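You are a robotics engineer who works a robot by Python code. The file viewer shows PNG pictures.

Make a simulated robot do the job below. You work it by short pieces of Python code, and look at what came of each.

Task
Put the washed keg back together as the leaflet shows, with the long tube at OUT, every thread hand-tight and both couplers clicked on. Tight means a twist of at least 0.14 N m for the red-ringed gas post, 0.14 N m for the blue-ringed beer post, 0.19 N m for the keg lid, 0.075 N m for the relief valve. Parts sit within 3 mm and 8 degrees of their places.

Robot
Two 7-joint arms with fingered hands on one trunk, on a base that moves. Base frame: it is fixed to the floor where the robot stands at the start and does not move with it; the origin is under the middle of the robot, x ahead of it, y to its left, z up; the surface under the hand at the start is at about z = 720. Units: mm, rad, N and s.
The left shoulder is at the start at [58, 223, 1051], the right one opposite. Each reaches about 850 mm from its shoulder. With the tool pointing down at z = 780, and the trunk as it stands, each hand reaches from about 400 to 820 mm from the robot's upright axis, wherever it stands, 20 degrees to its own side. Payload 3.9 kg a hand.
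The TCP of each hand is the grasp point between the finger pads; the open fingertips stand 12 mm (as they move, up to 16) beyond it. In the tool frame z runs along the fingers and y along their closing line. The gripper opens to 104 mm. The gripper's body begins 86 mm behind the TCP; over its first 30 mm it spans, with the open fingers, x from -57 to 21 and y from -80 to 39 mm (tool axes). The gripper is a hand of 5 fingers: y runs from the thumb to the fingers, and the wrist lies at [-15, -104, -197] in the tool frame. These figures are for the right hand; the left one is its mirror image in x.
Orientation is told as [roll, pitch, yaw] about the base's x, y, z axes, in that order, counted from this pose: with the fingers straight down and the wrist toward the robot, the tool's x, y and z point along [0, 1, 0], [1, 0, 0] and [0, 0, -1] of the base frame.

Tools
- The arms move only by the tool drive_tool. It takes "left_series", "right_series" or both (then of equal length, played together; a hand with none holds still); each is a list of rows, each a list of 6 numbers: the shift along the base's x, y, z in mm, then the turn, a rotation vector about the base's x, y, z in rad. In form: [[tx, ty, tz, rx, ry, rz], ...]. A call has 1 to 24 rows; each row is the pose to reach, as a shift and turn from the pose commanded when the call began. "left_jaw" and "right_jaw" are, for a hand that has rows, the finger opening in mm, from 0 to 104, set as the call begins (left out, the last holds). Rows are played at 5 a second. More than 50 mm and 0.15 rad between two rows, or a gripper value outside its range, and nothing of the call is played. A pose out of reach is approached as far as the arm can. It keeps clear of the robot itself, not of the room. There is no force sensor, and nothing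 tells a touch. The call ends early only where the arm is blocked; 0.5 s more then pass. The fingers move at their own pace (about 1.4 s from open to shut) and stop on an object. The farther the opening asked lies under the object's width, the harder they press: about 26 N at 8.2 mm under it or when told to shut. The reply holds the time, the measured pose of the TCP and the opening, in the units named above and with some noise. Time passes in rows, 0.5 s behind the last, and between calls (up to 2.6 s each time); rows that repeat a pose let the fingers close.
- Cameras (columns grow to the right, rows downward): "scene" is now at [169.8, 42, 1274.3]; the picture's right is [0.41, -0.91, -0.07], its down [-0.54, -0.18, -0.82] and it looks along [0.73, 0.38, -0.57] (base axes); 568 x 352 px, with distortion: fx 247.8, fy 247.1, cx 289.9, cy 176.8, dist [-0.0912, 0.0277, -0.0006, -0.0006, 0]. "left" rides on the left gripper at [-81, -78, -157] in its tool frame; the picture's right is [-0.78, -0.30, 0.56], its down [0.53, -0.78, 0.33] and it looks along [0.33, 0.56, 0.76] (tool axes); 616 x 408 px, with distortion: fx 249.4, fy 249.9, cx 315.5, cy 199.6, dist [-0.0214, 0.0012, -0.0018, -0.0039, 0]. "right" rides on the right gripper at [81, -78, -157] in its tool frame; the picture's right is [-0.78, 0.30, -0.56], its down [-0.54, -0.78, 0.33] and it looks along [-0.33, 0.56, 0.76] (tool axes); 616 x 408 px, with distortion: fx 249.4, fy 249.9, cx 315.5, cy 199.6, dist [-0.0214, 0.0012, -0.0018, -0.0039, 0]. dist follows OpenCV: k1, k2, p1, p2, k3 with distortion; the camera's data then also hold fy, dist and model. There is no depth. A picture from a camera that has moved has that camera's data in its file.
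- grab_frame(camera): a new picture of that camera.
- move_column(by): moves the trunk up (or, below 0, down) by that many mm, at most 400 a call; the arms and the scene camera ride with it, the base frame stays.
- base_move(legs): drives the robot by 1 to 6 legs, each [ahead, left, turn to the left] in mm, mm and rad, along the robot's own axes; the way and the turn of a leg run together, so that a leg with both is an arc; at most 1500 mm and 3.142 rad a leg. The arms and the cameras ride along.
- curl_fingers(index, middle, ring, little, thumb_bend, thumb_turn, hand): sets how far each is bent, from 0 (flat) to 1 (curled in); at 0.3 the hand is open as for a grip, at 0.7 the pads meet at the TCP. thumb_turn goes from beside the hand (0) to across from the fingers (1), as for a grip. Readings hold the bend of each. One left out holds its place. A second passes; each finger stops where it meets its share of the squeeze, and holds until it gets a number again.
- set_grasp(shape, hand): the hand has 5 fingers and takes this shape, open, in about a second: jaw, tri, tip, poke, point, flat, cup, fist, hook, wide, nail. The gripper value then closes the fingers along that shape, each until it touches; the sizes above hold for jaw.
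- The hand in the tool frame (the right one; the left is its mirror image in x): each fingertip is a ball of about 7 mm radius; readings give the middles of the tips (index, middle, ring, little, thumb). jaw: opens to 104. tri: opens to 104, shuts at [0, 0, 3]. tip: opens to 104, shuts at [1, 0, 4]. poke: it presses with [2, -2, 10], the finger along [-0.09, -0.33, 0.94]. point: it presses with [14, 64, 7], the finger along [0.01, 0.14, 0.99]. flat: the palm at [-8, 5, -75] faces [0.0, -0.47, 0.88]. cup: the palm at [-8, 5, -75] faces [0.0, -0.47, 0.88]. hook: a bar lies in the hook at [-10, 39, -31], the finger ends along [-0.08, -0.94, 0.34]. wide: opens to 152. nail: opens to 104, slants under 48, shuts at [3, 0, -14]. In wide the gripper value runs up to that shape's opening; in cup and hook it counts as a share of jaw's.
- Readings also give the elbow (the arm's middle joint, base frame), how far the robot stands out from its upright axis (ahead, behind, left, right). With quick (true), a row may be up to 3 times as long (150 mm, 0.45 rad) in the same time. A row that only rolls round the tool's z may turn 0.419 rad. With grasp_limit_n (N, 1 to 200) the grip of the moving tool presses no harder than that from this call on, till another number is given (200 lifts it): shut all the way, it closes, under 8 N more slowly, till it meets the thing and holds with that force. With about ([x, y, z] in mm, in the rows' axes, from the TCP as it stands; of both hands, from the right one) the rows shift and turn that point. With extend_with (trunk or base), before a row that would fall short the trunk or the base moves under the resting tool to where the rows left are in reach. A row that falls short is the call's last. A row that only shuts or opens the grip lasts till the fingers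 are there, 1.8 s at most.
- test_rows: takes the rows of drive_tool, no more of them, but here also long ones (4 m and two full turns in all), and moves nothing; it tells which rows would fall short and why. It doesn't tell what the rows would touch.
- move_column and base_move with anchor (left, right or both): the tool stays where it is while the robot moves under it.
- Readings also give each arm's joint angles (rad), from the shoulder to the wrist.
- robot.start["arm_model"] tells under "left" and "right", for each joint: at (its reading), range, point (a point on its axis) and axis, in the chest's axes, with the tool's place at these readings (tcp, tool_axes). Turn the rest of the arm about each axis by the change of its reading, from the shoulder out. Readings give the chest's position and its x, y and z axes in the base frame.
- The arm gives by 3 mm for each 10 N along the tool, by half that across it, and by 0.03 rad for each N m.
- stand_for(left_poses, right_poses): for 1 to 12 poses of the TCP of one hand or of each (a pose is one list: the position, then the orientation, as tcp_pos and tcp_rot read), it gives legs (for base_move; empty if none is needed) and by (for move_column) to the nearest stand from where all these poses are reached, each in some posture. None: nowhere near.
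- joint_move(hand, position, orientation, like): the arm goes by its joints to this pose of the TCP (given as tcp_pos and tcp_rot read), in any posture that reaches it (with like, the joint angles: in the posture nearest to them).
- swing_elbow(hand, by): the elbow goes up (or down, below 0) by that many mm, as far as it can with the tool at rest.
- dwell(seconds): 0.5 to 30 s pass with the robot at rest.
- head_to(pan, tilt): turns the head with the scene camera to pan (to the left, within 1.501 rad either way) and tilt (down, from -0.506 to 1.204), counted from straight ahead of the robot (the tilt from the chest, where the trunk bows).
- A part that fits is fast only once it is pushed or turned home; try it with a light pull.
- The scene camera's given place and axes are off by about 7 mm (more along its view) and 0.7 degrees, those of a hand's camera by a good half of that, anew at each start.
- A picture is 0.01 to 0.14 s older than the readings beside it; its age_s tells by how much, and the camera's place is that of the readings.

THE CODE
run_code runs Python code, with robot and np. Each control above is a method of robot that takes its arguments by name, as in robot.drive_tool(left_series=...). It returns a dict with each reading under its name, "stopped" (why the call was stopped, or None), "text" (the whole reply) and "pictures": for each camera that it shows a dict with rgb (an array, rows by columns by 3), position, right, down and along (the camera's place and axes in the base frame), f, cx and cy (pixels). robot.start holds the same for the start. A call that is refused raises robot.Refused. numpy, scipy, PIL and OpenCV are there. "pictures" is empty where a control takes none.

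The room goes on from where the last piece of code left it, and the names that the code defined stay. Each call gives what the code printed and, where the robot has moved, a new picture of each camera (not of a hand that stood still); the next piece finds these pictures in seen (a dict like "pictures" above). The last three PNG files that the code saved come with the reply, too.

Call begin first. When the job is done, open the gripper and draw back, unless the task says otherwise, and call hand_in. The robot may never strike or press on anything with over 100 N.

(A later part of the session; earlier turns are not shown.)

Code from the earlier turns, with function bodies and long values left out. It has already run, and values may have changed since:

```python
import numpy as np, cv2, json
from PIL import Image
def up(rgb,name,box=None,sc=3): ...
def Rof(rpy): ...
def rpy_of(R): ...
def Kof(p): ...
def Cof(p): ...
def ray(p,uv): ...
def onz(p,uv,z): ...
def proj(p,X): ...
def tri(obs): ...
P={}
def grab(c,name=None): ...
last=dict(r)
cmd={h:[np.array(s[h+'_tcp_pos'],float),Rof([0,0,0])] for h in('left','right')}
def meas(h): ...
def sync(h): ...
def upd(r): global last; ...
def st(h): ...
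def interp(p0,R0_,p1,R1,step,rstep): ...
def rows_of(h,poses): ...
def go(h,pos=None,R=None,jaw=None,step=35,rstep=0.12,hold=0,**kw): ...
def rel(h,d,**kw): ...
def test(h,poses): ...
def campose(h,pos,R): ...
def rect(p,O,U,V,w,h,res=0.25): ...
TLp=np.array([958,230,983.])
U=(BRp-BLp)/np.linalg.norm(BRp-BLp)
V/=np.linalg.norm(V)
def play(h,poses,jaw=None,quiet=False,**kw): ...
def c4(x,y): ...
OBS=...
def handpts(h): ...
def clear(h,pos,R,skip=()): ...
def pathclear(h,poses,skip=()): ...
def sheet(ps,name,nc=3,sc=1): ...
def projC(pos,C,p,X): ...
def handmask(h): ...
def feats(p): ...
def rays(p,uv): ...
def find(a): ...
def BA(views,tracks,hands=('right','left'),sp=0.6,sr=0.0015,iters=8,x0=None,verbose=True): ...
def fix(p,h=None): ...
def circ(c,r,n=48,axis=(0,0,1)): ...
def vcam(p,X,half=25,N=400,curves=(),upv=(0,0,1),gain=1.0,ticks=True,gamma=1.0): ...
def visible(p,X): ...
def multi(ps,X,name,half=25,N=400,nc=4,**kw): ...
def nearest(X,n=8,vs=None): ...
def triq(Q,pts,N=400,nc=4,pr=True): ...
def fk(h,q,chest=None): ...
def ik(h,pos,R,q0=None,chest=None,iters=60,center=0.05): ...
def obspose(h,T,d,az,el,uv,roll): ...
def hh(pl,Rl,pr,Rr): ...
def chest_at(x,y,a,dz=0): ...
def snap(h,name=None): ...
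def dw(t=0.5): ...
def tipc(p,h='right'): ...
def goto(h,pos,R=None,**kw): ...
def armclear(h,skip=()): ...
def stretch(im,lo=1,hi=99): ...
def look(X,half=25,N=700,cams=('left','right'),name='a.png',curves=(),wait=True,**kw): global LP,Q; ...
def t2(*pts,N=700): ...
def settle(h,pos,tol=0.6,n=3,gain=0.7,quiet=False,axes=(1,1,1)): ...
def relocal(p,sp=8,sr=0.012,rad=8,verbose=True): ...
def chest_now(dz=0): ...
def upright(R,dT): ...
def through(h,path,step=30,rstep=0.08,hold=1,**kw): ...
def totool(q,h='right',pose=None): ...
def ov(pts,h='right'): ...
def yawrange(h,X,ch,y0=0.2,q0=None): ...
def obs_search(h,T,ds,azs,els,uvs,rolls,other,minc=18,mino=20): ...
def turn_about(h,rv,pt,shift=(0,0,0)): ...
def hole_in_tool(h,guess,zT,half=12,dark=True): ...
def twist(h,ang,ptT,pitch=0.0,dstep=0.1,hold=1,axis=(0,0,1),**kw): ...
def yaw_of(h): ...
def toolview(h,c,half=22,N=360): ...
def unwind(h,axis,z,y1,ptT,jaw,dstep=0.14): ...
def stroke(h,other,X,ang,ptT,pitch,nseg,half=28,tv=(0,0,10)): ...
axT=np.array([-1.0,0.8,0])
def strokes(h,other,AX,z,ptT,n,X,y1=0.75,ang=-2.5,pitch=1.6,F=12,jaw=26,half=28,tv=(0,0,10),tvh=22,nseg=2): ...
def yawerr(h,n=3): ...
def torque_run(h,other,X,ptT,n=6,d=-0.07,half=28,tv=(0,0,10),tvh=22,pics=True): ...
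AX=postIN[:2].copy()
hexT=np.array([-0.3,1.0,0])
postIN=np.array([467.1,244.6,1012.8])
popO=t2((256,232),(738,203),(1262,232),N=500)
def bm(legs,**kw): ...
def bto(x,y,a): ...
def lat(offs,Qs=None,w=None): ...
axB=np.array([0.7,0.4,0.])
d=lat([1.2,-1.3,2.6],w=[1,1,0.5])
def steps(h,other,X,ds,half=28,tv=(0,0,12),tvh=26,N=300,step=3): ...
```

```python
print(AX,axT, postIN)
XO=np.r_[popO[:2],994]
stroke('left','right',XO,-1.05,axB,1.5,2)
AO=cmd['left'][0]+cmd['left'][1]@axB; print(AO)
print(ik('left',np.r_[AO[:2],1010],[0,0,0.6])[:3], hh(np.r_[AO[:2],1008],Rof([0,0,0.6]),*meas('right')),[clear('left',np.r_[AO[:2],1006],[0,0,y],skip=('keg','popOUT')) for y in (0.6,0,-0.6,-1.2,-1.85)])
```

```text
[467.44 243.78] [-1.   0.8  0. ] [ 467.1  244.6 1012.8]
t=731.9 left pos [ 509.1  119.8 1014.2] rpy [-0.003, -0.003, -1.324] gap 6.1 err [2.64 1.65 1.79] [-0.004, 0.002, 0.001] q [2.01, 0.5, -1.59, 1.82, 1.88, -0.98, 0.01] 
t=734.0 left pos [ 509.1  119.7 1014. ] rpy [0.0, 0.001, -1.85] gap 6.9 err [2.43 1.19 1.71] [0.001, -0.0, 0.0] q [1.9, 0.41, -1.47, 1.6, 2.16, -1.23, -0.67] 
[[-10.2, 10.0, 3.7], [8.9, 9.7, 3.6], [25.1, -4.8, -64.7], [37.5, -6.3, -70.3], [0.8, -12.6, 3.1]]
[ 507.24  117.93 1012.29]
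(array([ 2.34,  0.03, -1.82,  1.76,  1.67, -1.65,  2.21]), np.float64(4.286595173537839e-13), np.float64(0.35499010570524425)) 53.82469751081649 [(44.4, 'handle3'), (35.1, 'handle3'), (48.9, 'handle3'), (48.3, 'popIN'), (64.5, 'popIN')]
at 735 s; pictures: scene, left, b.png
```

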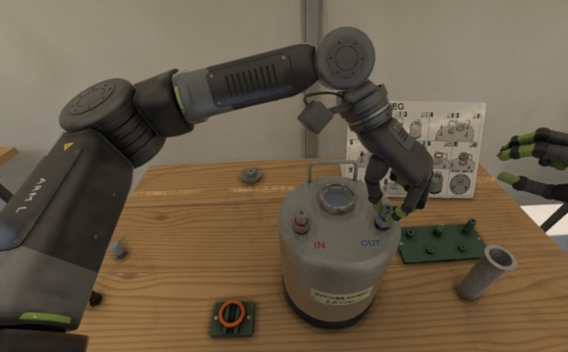

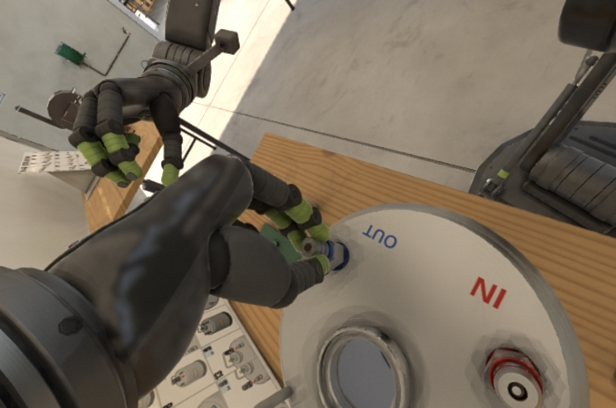

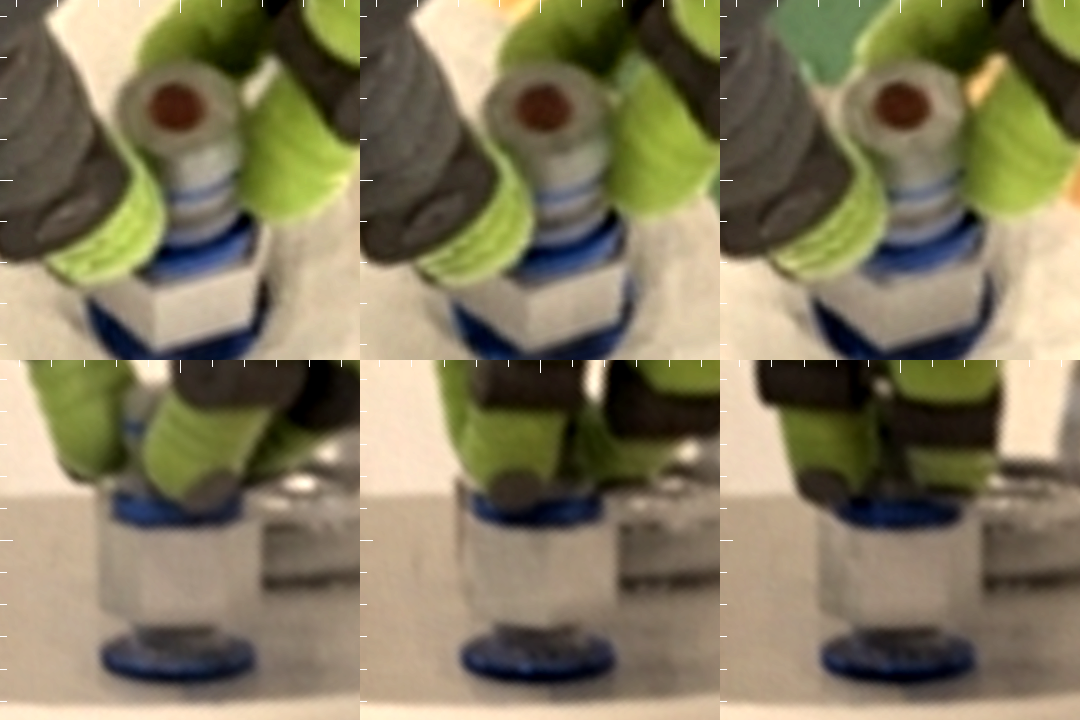

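```python
AO=np.array([508.6,118.5]); axB=np.array([0.,0.8,0])
z=strokes('left','right',AO,1012.5,axB,2,XO,y1=0.6,ang=-2.45,pitch=1.5,F=12,jaw=26,nseg=2); print(z); st('left')
```

```text
grip 5.1 [ 0.06 -0.05 -0.4 ]
t=746.1 left pos [ 508.   117.9 1012.1] rpy [0.004, -0.001, -0.626] gap 5.6 err [ 0.05 -1.07 -0.11] [0.003, -0.003, -0.001] q [2.28, 0.41, -1.79, 2.0, 1.5, -1.01, 1.06] 
t=749.6 left pos [ 507.9  120.6 1012.7] rpy [0.001, -0.003, -1.852] gap 5.1 err [-0.92  1.33  0.78] [-0.003, -0.0, -0.002] q [1.91, 0.42, -1.48, 1.6, 2.17, -1.22, -0.68] 
grip 7.2 [ 0.26  1.95 -2.12]
t=761.7 left pos [ 508.6  119.5 1011.9] rpy [-0.002, -0.004, -0.628] gap 6.3 err [0.65 0.53 0.28] [-0.004, -0.002, -0.003] q [2.29, 0.42, -1.82, 2.0, 1.51, -0.98, 1.07] 
t=765.4 left pos [ 508.8  119.9 1010.5] rpy [-0.001, -0.001, -1.857] gap 6.8 err [-0.02  0.63 -0.83] [-0.001, 0.001, -0.007] q [1.9, 0.41, -1.47, 1.59, 2.16, -1.23, -0.68] 
1011.3302111682747
t=765.9 left pos [ 507.9  119.4 1011.5] rpy [-0.002, -0.003, -1.855] gap 6.8 err [-0.92  0.13  0.17] [-0.002, 0.003, -0.005] q [1.9, 0.41, -1.47, 1.59, 2.16, -1.23, -0.68]
at 766 s; pictures: scene, b.png
```

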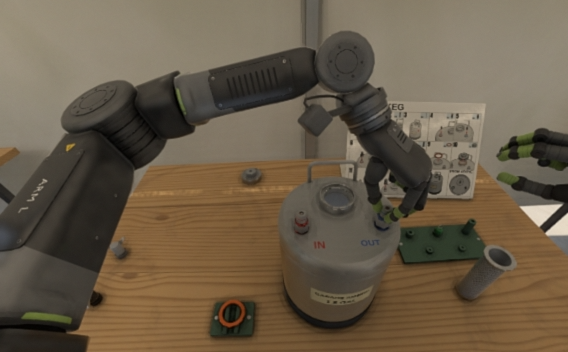

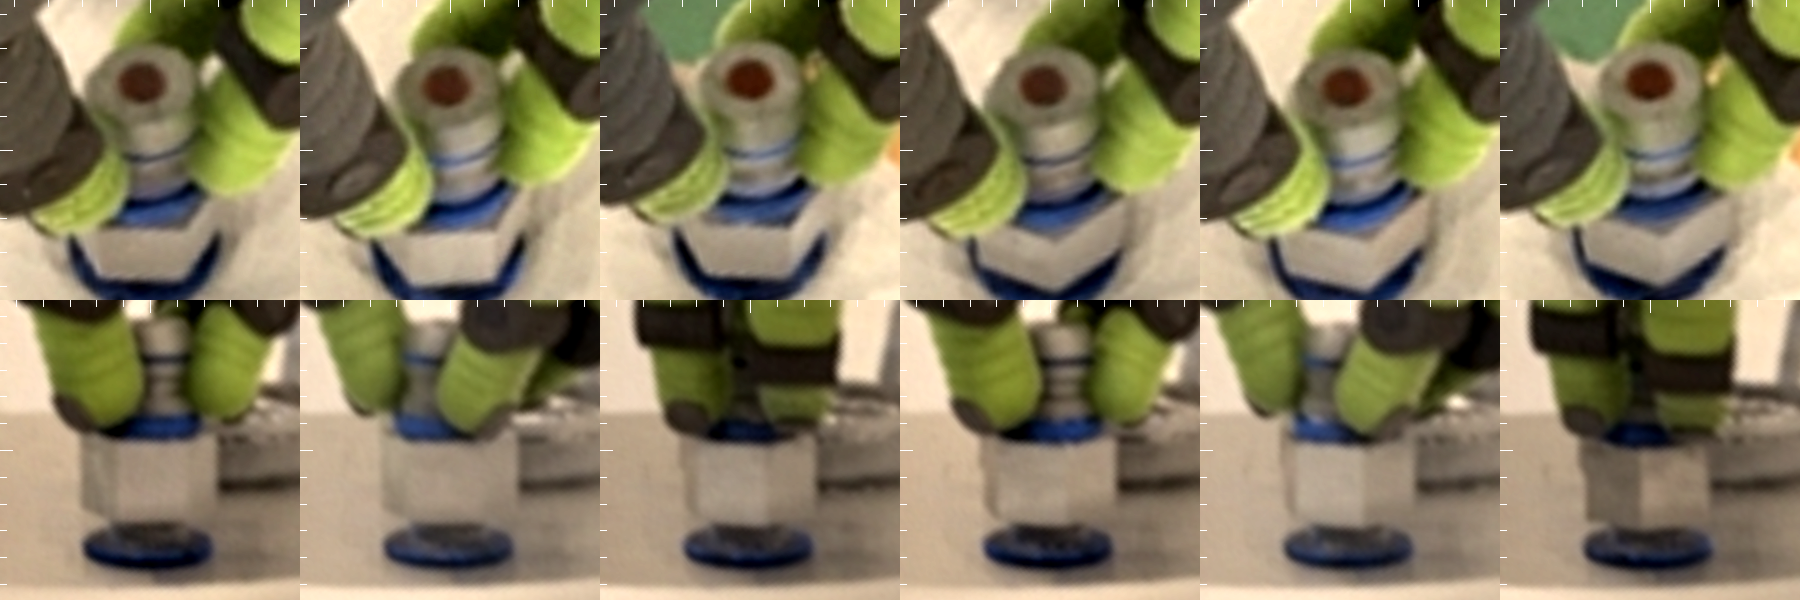

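```python
z=strokes('left','right',AO,z+0.3,axB,3,XO,y1=0.6,ang=-2.45,pitch=1.5,F=12,jaw=26,nseg=1,half=22); print(z); st('left')
```

```text
grip 10.0 [ 2.06  1.95 -0.43]
t=780.3 left pos [ 509.3  119.5 1011.5] rpy [0.006, -0.003, -1.852] gap 8.6 err [0.48 0.23 0.45] [-0.005, -0.005, -0.002] q [1.92, 0.42, -1.51, 1.6, 2.19, -1.2, -0.7] 
grip 4.0 [0.66 0.45 0.05]
t=795.6 left pos [ 509.6  118.9 1011. ] rpy [0.002, 0.0, -1.853] gap 6.0 err [ 0.78 -0.37  0.54] [-0.001, -0.002, -0.003] q [1.9, 0.42, -1.5, 1.59, 2.17, -1.2, -0.7] 
grip 6.9 [1.76 0.75 0.84]
t=810.7 left pos [ 508.2  120.3 1011. ] rpy [0.002, -0.005, -1.855] gap 6.5 err [-0.62  1.03  1.12] [-0.005, -0.001, -0.005] q [1.88, 0.42, -1.5, 1.6, 2.17, -1.2, -0.7] 
1009.8755279206866
t=811.2 left pos [ 508.2  120.2 1010.9] rpy [0.0, -0.005, -1.855] gap 6.8 err [-0.62  0.93  1.02] [-0.005, 0.001, -0.005] q [1.88, 0.42, -1.5, 1.6, 2.17, -1.2, -0.7]
at 811 s; pictures: scene, b.png
```

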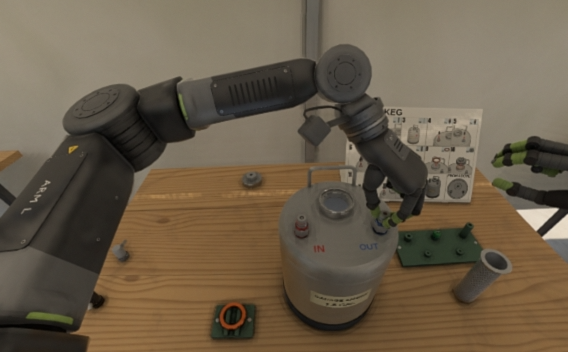

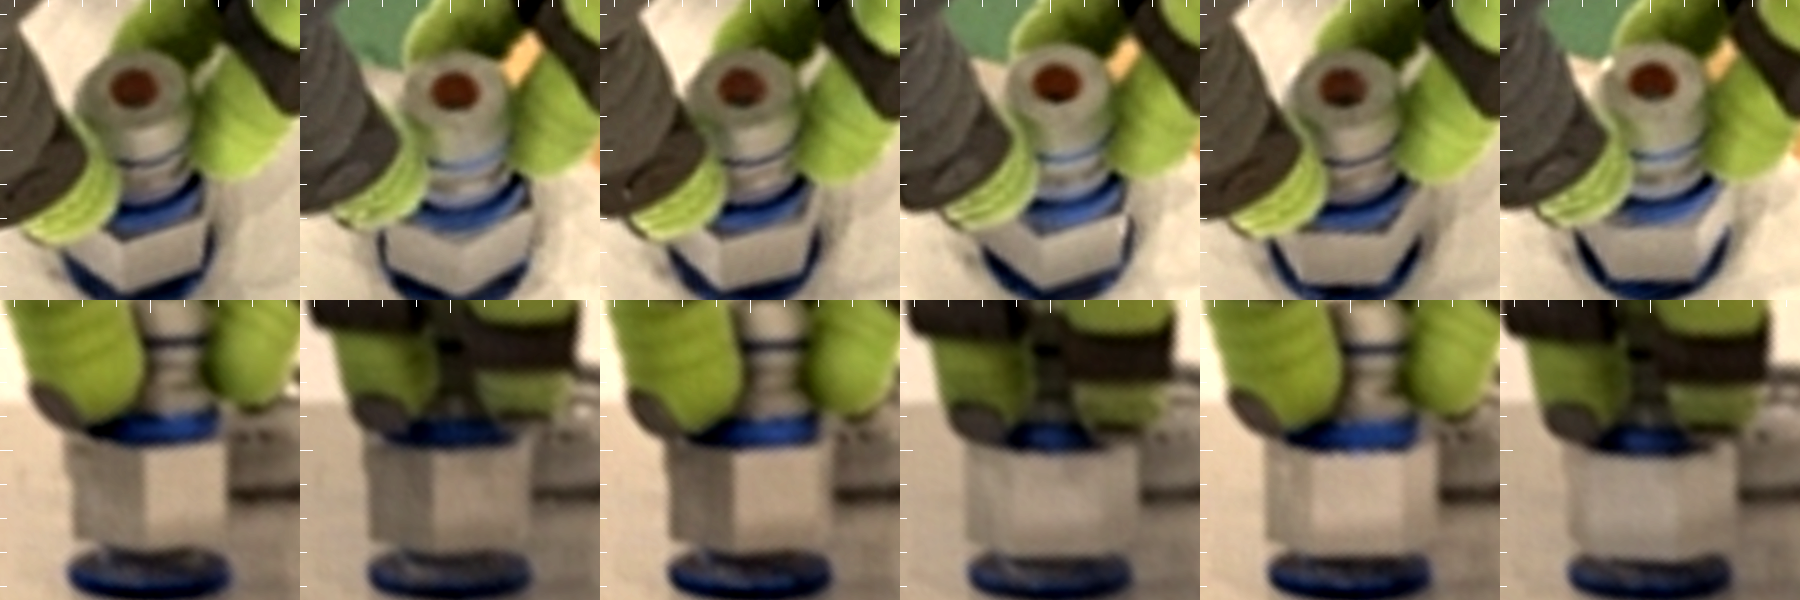

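```python
z=strokes('left','right',AO,z+0.3,axB,3,XO,y1=0.6,ang=-2.45,pitch=1.5,F=12,jaw=26,nseg=1,half=22); print(z); st('left'); print(last['chest position'])
```

```text
grip 10.2 [1.36 0.55 0.42]
t=825.8 left pos [ 508.8  119.3 1009.6] rpy [-0.003, -0.002, -1.85] gap 9.9 err [-0.02  0.03  0.01] [-0.001, 0.003, -0.0] q [1.88, 0.41, -1.5, 1.59, 2.16, -1.2, -0.7] 
grip 9.3 [2.06 2.85 1.11]
t=840.5 left pos [ 509.3  116.8 1008.9] rpy [0.006, -0.004, -1.851] gap 8.5 err [ 0.48 -2.47 -0.11] [-0.006, -0.005, -0.001] q [1.9, 0.42, -1.52, 1.6, 2.18, -1.18, -0.71] 
grip 7.0 [0.86 0.95 0.79]
t=855.7 left pos [ 510.5  120.2 1008.1] rpy [-0.003, -0.005, -1.854] gap 7.2 err [ 1.68  0.93 -0.32] [-0.004, 0.004, -0.004] q [1.9, 0.42, -1.52, 1.59, 2.18, -1.19, -0.71] 
1008.4208446730986
t=856.2 left pos [ 510.5  120.2 1008.1] rpy [-0.002, -0.006, -1.853] gap 7.2 err [ 1.68  0.93 -0.32] [-0.005, 0.004, -0.003] q [1.9, 0.42, -1.52, 1.59, 2.18, -1.19, -0.71] 
[85.6, 150.6, 1098.6]
at 856 s; pictures: scene, b.png
```

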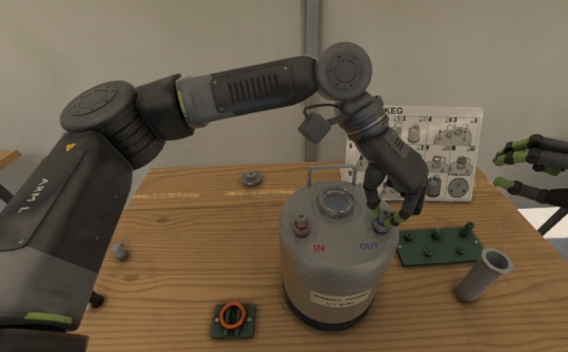

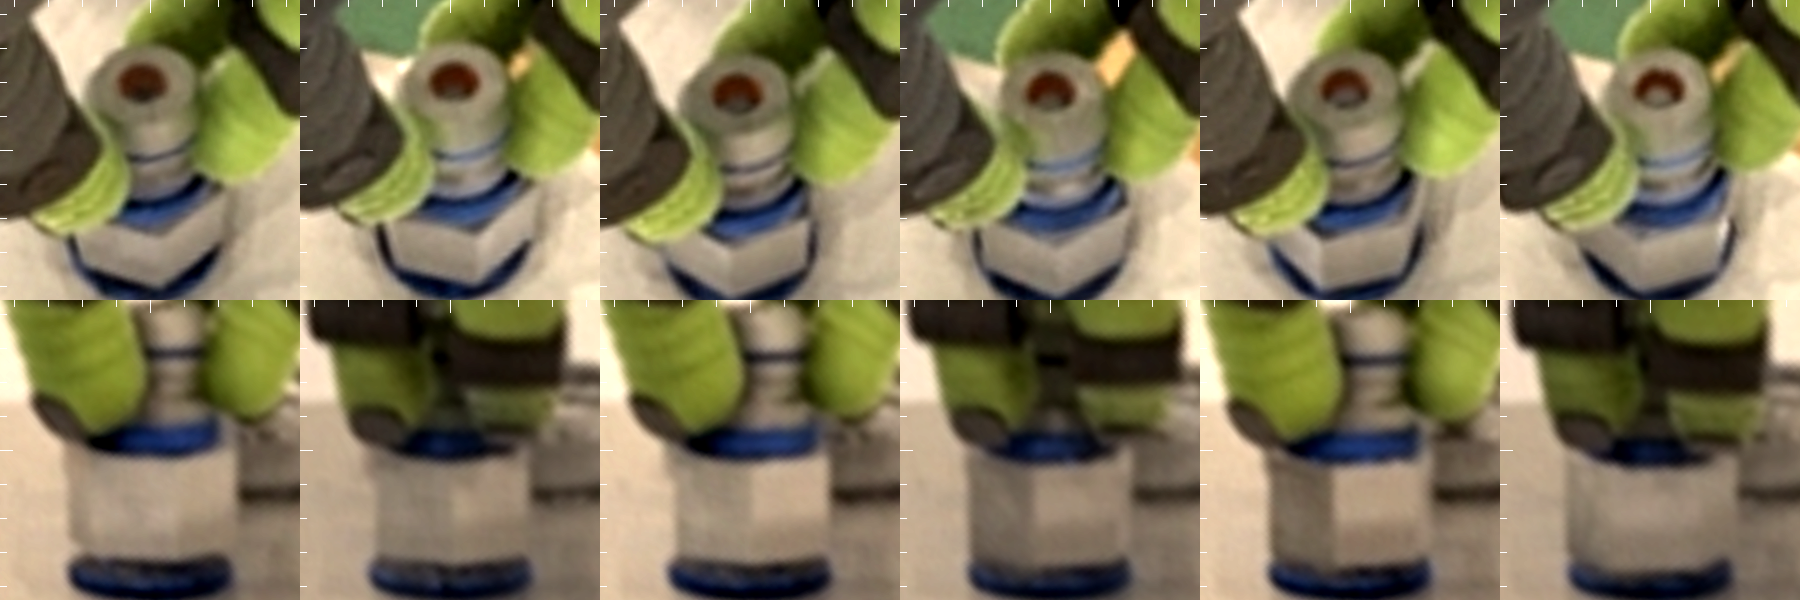

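```python
z=strokes('left','right',AO,z+0.1,axB,2,XO,y1=0.6,ang=-2.45,pitch=1.5,F=12,jaw=26,nseg=2,half=22); print(z); st('left')
```

```text
grip 6.6 [ 2.66  2.25 -0.72]
t=867.9 left pos [ 509.7  118.8 1007.3] rpy [0.002, -0.006, -0.625] gap 7.2 err [ 1.75 -0.17 -0.93] [-0.002, -0.006, 0.0] q [2.33, 0.4, -1.88, 2.01, 1.51, -0.92, 1.09] 
t=871.4 left pos [ 508.7  118.3 1008.7] rpy [0.0, -0.003, -1.855] gap 6.8 err [-0.12 -0.97  0.76] [-0.003, 0.001, -0.005] q [1.87, 0.41, -1.5, 1.59, 2.16, -1.2, -0.71] 
grip 7.7 [ 2.76  1.65 -0.14]
t=883.5 left pos [ 509.9  119.9 1007.3] rpy [0.003, -0.004, -0.63] gap 8.2 err [ 1.95  0.93 -0.34] [0.0, -0.005, -0.005] q [2.27, 0.4, -1.86, 2.0, 1.47, -0.95, 1.09] 
t=887.0 left pos [ 510.1  119.6 1007. ] rpy [0.008, -0.008, -1.847] gap 8.4 err [ 1.28  0.33 -0.35] [-0.01, -0.006, 0.003] q [1.88, 0.42, -1.51, 1.6, 2.16, -1.18, -0.7] 
1007.3510558413733
t=887.5 left pos [ 510.   119.6 1007. ] rpy [0.007, -0.008, -1.847] gap 8.4 err [ 1.18  0.33 -0.35] [-0.01, -0.005, 0.003] q [1.88, 0.42, -1.51, 1.6, 2.16, -1.18, -0.7]
at 888 s; pictures: scene, b.png
```

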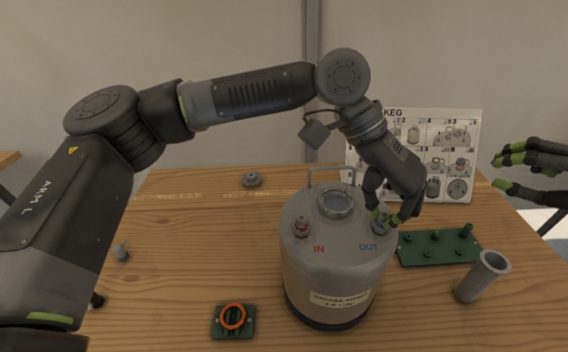

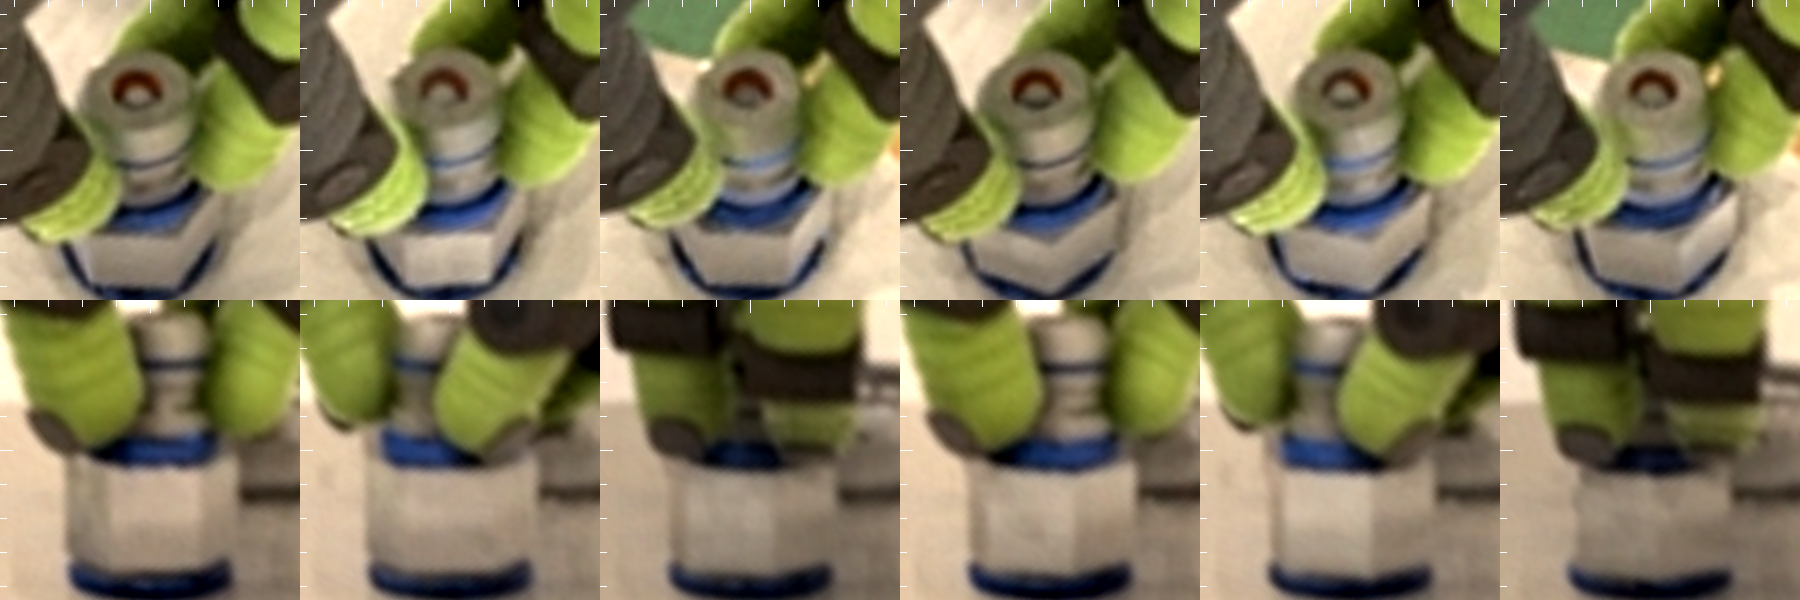

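```python
unwind('left',AO,1008,0.2,hexT,38); dw()
X,im=hole_in_tool('left',[0,1],meas('left')[0][2]-1012.5); print(X); st('left')
rel('left',[0,0,-13],step=5,hold=1)
look(XO,35,500,cams=('left','right','scene'))
```

```text
[-0.51 -0.34 -4.7 ]
t=893.7 left pos [ 509.7  121.1 1007.8] rpy [-0.003, 0.0, 0.198] gap 39.9 err [ 2.14  2.5  -0.2 ] [-0.003, -0.001, -0.002] q [2.43, 0.12, -1.94, 1.92, 1.58, -1.31, 1.93] 
t=894.7 left pos [508.8 120.7 995.4] rpy [-0.003, 0.0, 0.198] gap 39.9 err [1.24 2.1  0.4 ] [-0.003, -0.001, -0.002] q [2.41, 0.11, -1.96, 1.93, 1.56, -1.3, 1.96]
at 895 s; pictures: scene, left, a.png
```

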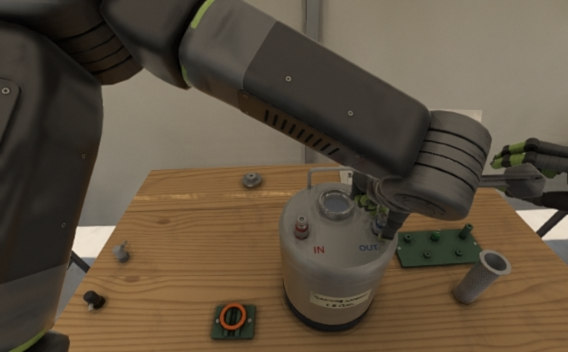

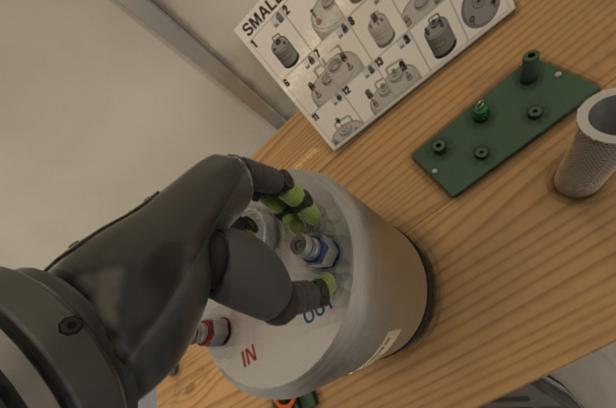

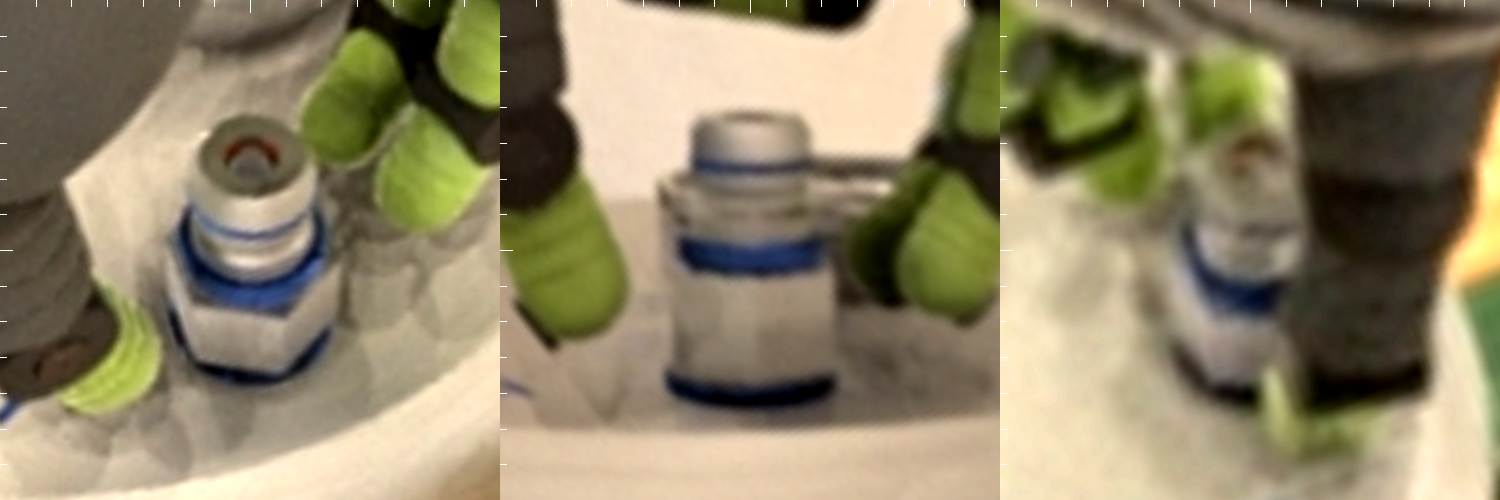

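```python
rel('left',[-0.3,-0.3,-4.3],step=3,hold=1)
go('left',jaw=0,hold=8,grasp_limit_n=20); print(last['left_fingertips'])
e0=yawerr('left',4); print(e0*1000)
es=torque_run('left','right',XO,hexT,n=3,d=-0.07)
print(last['left_fingertips']); st('left')
```

```text
t=896.3 left pos [509.6 121.4 990.2] rpy [-0.003, 0.0, 0.198] gap 39.9 err [ 2.34  3.1  -0.5 ] [-0.003, -0.001, -0.002] q [2.4, 0.11, -1.96, 1.93, 1.54, -1.29, 1.97] 
t=899.4 left pos [509.5 121.5 989.9] rpy [-0.003, 0.0, 0.198] gap 14.4 err [ 2.24  3.2  -0.8 ] [-0.003, -0.001, -0.002] q [2.4, 0.11, -1.96, 1.93, 1.54, -1.29, 1.97] 
[[-8.2, 13.6, 3.7], [9.7, 10.0, 4.5], [24.7, -4.0, -64.6], [36.5, -5.5, -70.1], [-1.1, -16.9, 3.6]]
-0.9997491666663642
yaw err mrad [4. 0. 4.] gap 12.7
[[-8.0, 12.7, 4.6], [9.2, 10.0, 3.2], [24.7, -4.0, -64.6], [36.5, -5.5, -70.1], [-0.3, -16.9, 2.6]]
t=907.1 left pos [509.8 122.4 989.6] rpy [0.001, -0.004, -0.006] gap 12.7 err [ 2.5   3.89 -1.1 ] [0.001, -0.004, 0.004] q [2.4, 0.18, -1.96, 1.98, 1.47, -1.19, 1.81]
at 907 s; pictures: scene, left, b.png
```

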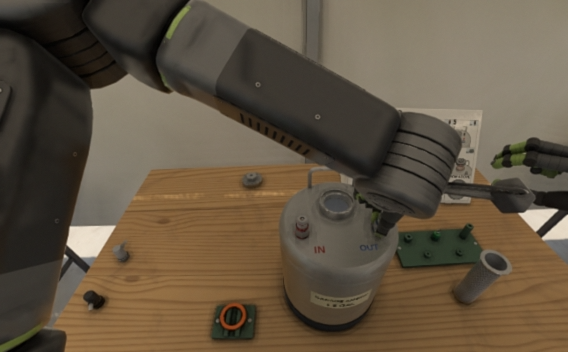

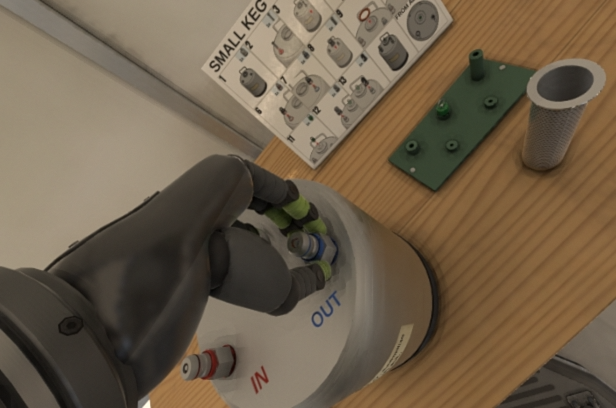

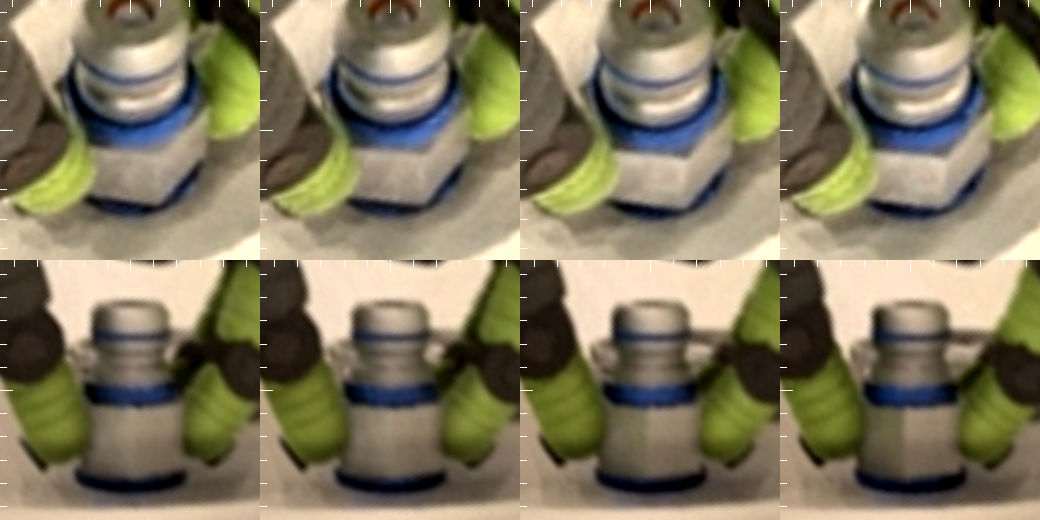

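```python
es=torque_run('left','right',XO,hexT,n=5,d=-0.08)
print(last['left_fingertips']); st('left')
```

```text
yaw err mrad [2.   3.66 5.33 3.   9.  ] gap 12.3
[[-8.3, 13.5, 4.1], [10.2, 9.1, 4.1], [24.7, -4.0, -64.6], [36.5, -5.5, -70.1], [1.0, -15.7, 1.6]]
t=916.9 left pos [508.9 121.2 990.7] rpy [0.0, 0.001, -0.401] gap 12.3 err [1.4  2.33 0.  ] [0.0, 0.001, 0.009] q [2.34, 0.32, -1.95, 2.03, 1.41, -0.99, 1.42]
at 917 s; pictures: scene, left, b.png
```

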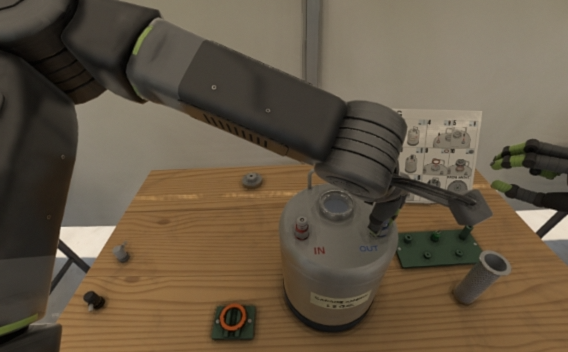

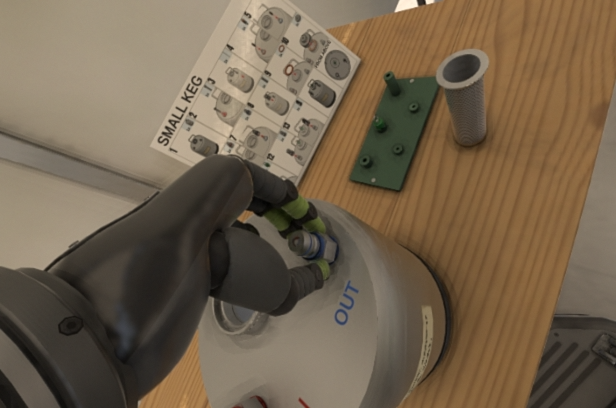

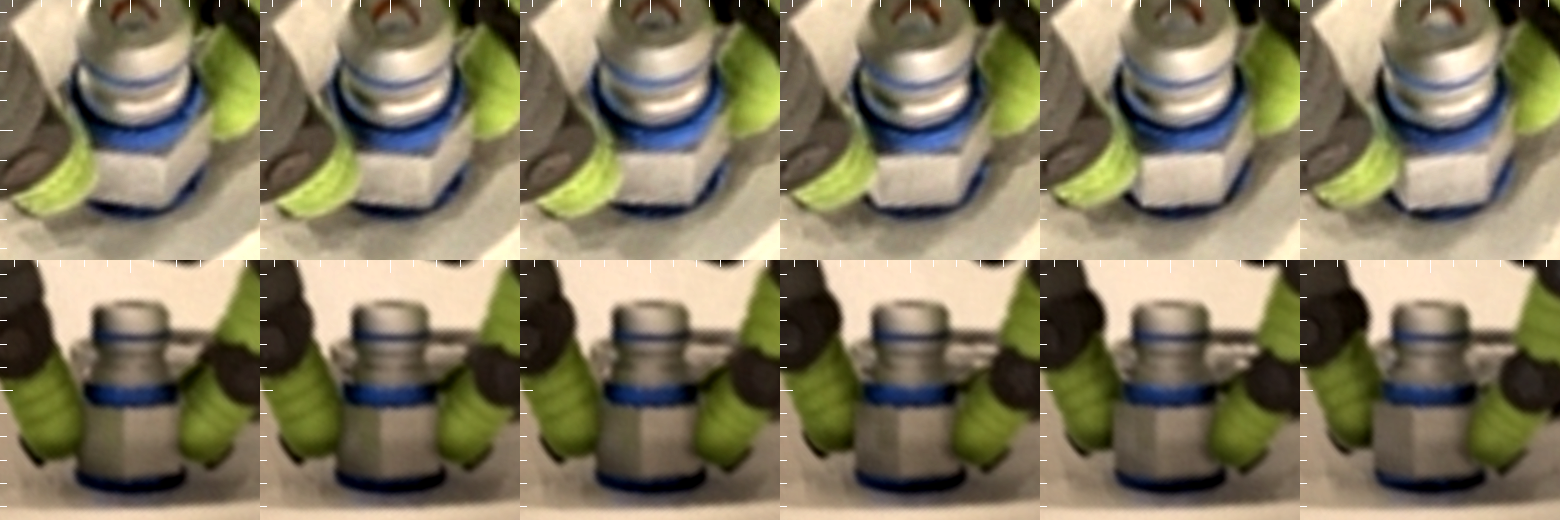

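```python
es=torque_run('left','right',XO,hexT,n=3,d=-0.07,half=20)
print(last['left_fingertips']); st('left')
```

```text
yaw err mrad [11.   10.67 11.  ] gap 12.8
[[-8.4, 15.4, 3.6], [10.6, 7.1, 3.6], [24.7, -4.0, -64.6], [36.5, -5.5, -70.1], [1.0, -15.3, 2.1]]
t=922.5 left pos [510.9 122.4 990.8] rpy [0.001, 0.0, -0.609] gap 12.8 err [3.24 3.37 0.1 ] [0.001, -0.001, 0.011] q [2.29, 0.38, -1.93, 2.02, 1.43, -0.89, 1.16]
at 923 s; pictures: scene, left, b.png
```

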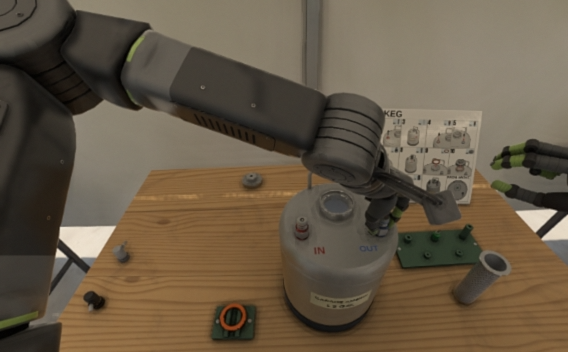

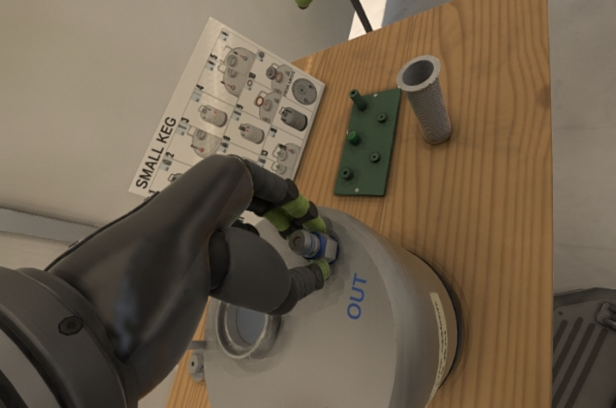

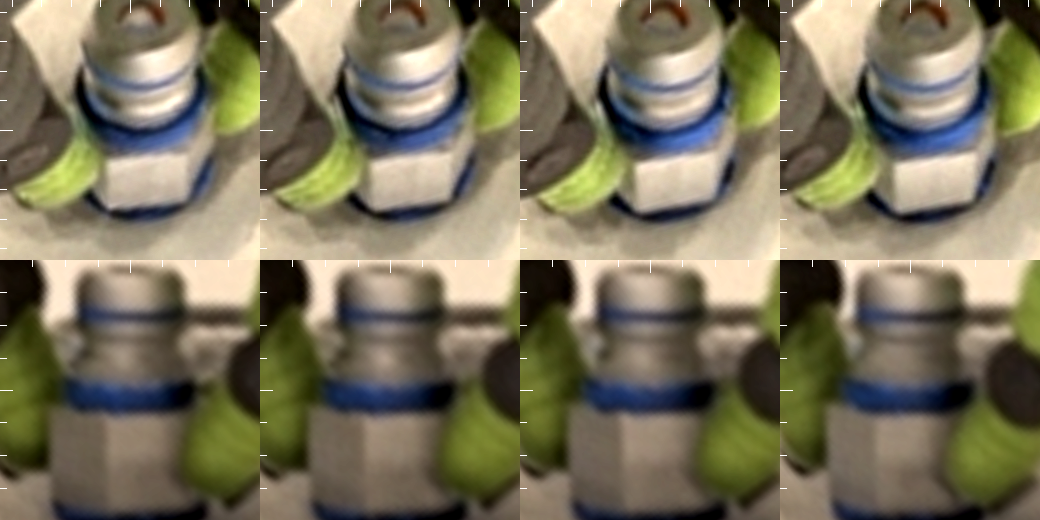

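```python
go('left',jaw=34,hold=3,quiet=True)
twist('left',0.2,hexT,quiet=True); st('left')
go('left',jaw=0,hold=8,grasp_limit_n=23); print(last['left_fingertips'])
e0=yawerr('left',4); print(e0*1000)
es=torque_run('left','right',XO,hexT,n=3,d=-0.07,half=20)
print(last['left_fingertips']); st('left')
```

```text
t=925.4 left pos [509.8 120.9 990.3] rpy [0.0, 0.003, -0.418] gap 35.2 err [ 2.29  2.02 -0.4 ] [0.001, 0.003, 0.002] q [2.33, 0.32, -1.95, 2.03, 1.41, -0.98, 1.4] 
t=927.9 left pos [508.9 122.9 990.3] rpy [0.002, 0.003, -0.416] gap 10.8 err [ 1.39  4.02 -0.4 ] [0.003, 0.002, 0.004] q [2.34, 0.32, -1.95, 2.03, 1.41, -0.98, 1.4] 
[[-10.0, 14.4, 5.0], [9.1, 11.4, 2.6], [24.6, -5.3, -64.5], [35.5, -6.2, -70.3], [-0.5, -14.7, 2.8]]
3.996995666667406
yaw err mrad [ 7.67  8.67 13.67] gap 10.7
[[-9.1, 14.9, 4.6], [9.3, 8.4, 3.1], [24.7, -3.6, -66.5], [37.0, -5.1, -71.2], [-2.3, -16.5, 2.4]]
t=935.2 left pos [510.4 121.9 991.1] rpy [0.003, 0.0, -0.617] gap 10.7 err [2.73 2.87 0.4 ] [0.002, -0.002, 0.013] q [2.29, 0.39, -1.93, 2.02, 1.44, -0.89, 1.14]
at 935 s; pictures: scene, b.png
```

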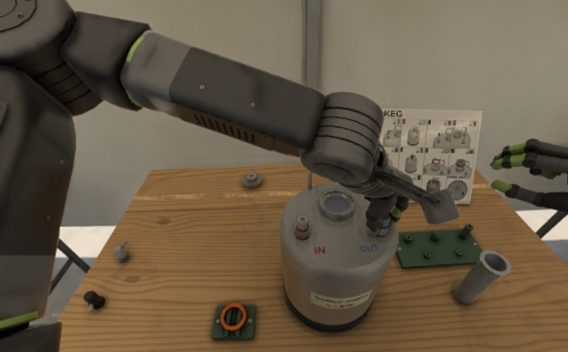

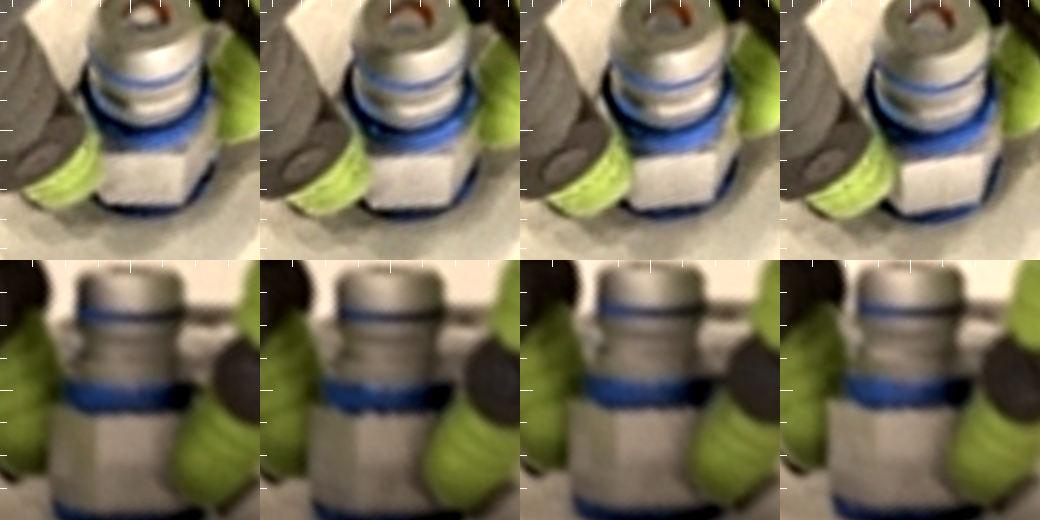

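```python
go('left',jaw=40,hold=5,grasp_limit_n=12)
rel('left',[0,0,75],step=15)
OBS['popOUT']=(509,119,13,1013); OBS.pop('blue')
print(list(P))
look([510,185,995],110,600,cams=('left','right','scene'))
```

```text
t=937.6 left pos [510.1 121.  990.7] rpy [-0.001, 0.0, -0.626] gap 39.8 err [2.43 1.97 0.  ] [-0.001, 0.001, 0.004] q [2.29, 0.39, -1.93, 2.02, 1.44, -0.88, 1.13] 
t=939.1 left pos [ 509.2  121.2 1066.2] rpy [-0.001, 0.0, -0.626] gap 39.8 err [1.53 2.17 0.5 ] [-0.001, 0.001, 0.004] q [2.4, 0.41, -1.83, 1.92, 1.69, -0.98, 0.95] 
['s_scene', 's_right', 's_left', 'h1', 'h2', 'r1', 'l1', 'r2', 'r3', 'l2', 'r4', 'h3', 'l3', 'l4', 'h4', 'shape_tri', 'shape_tip', 'shape_nail', 'shape_jaw']
at 940 s; pictures: scene, left, a.png
```

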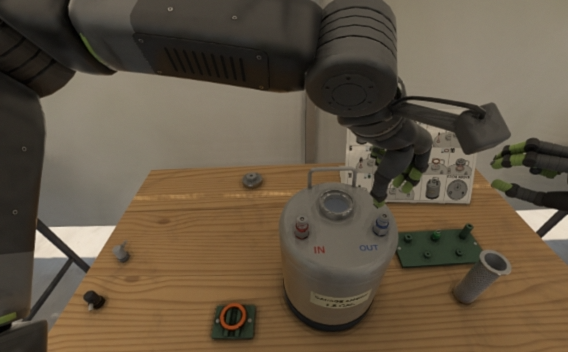

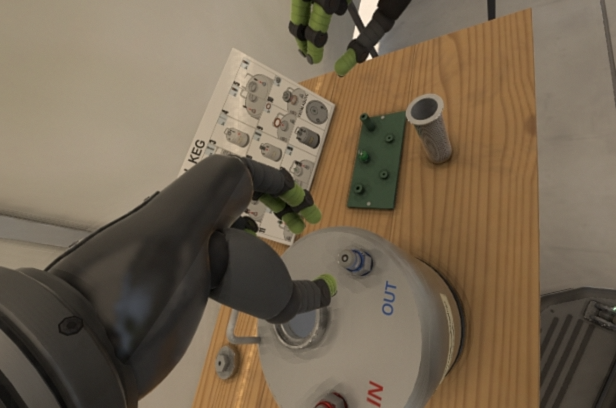

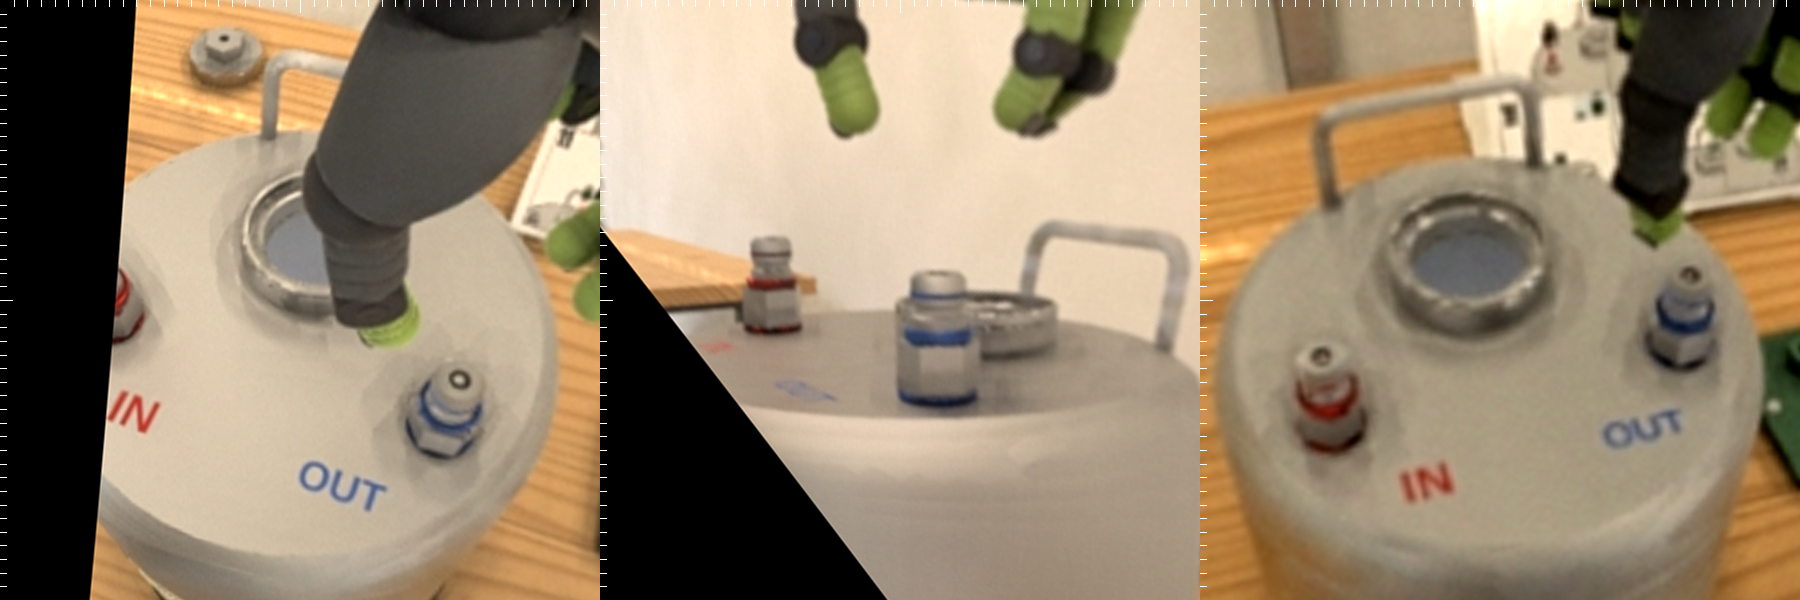

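```python
print(t2((460,380),(938,273),(1690,274),N=600))
ims=[]
for k in ['r1','r2','r3','r4']:
    p=P[k]; print(k,p['position'],np.linalg.norm(np.array(p['position'])-(TLp+U*212+V*200)))
for k,nm in [('r3','a.png'),('r4','b.png')]:
    Image.fromarray(stretch(rect(P[k],TLp+V*105,U,V,425,195,0.27))).save(nm)
```

```text
[ 508.54  118.84 1013.38] [1.1  0.15 1.05]
[ 508.54  118.84 1013.38]
r1 [ 406.6  -66.2 1198.3] 640.857114160352
r2 [ 664.     9.9 1158.6] 428.1145361981137
r3 [ 648.9  -40.6 1190.1] 464.28625577308173
r4 [ 543.3  -21.2 1214.3] 547.7329760464522
at 940 s; pictures: a.png, b.png
```

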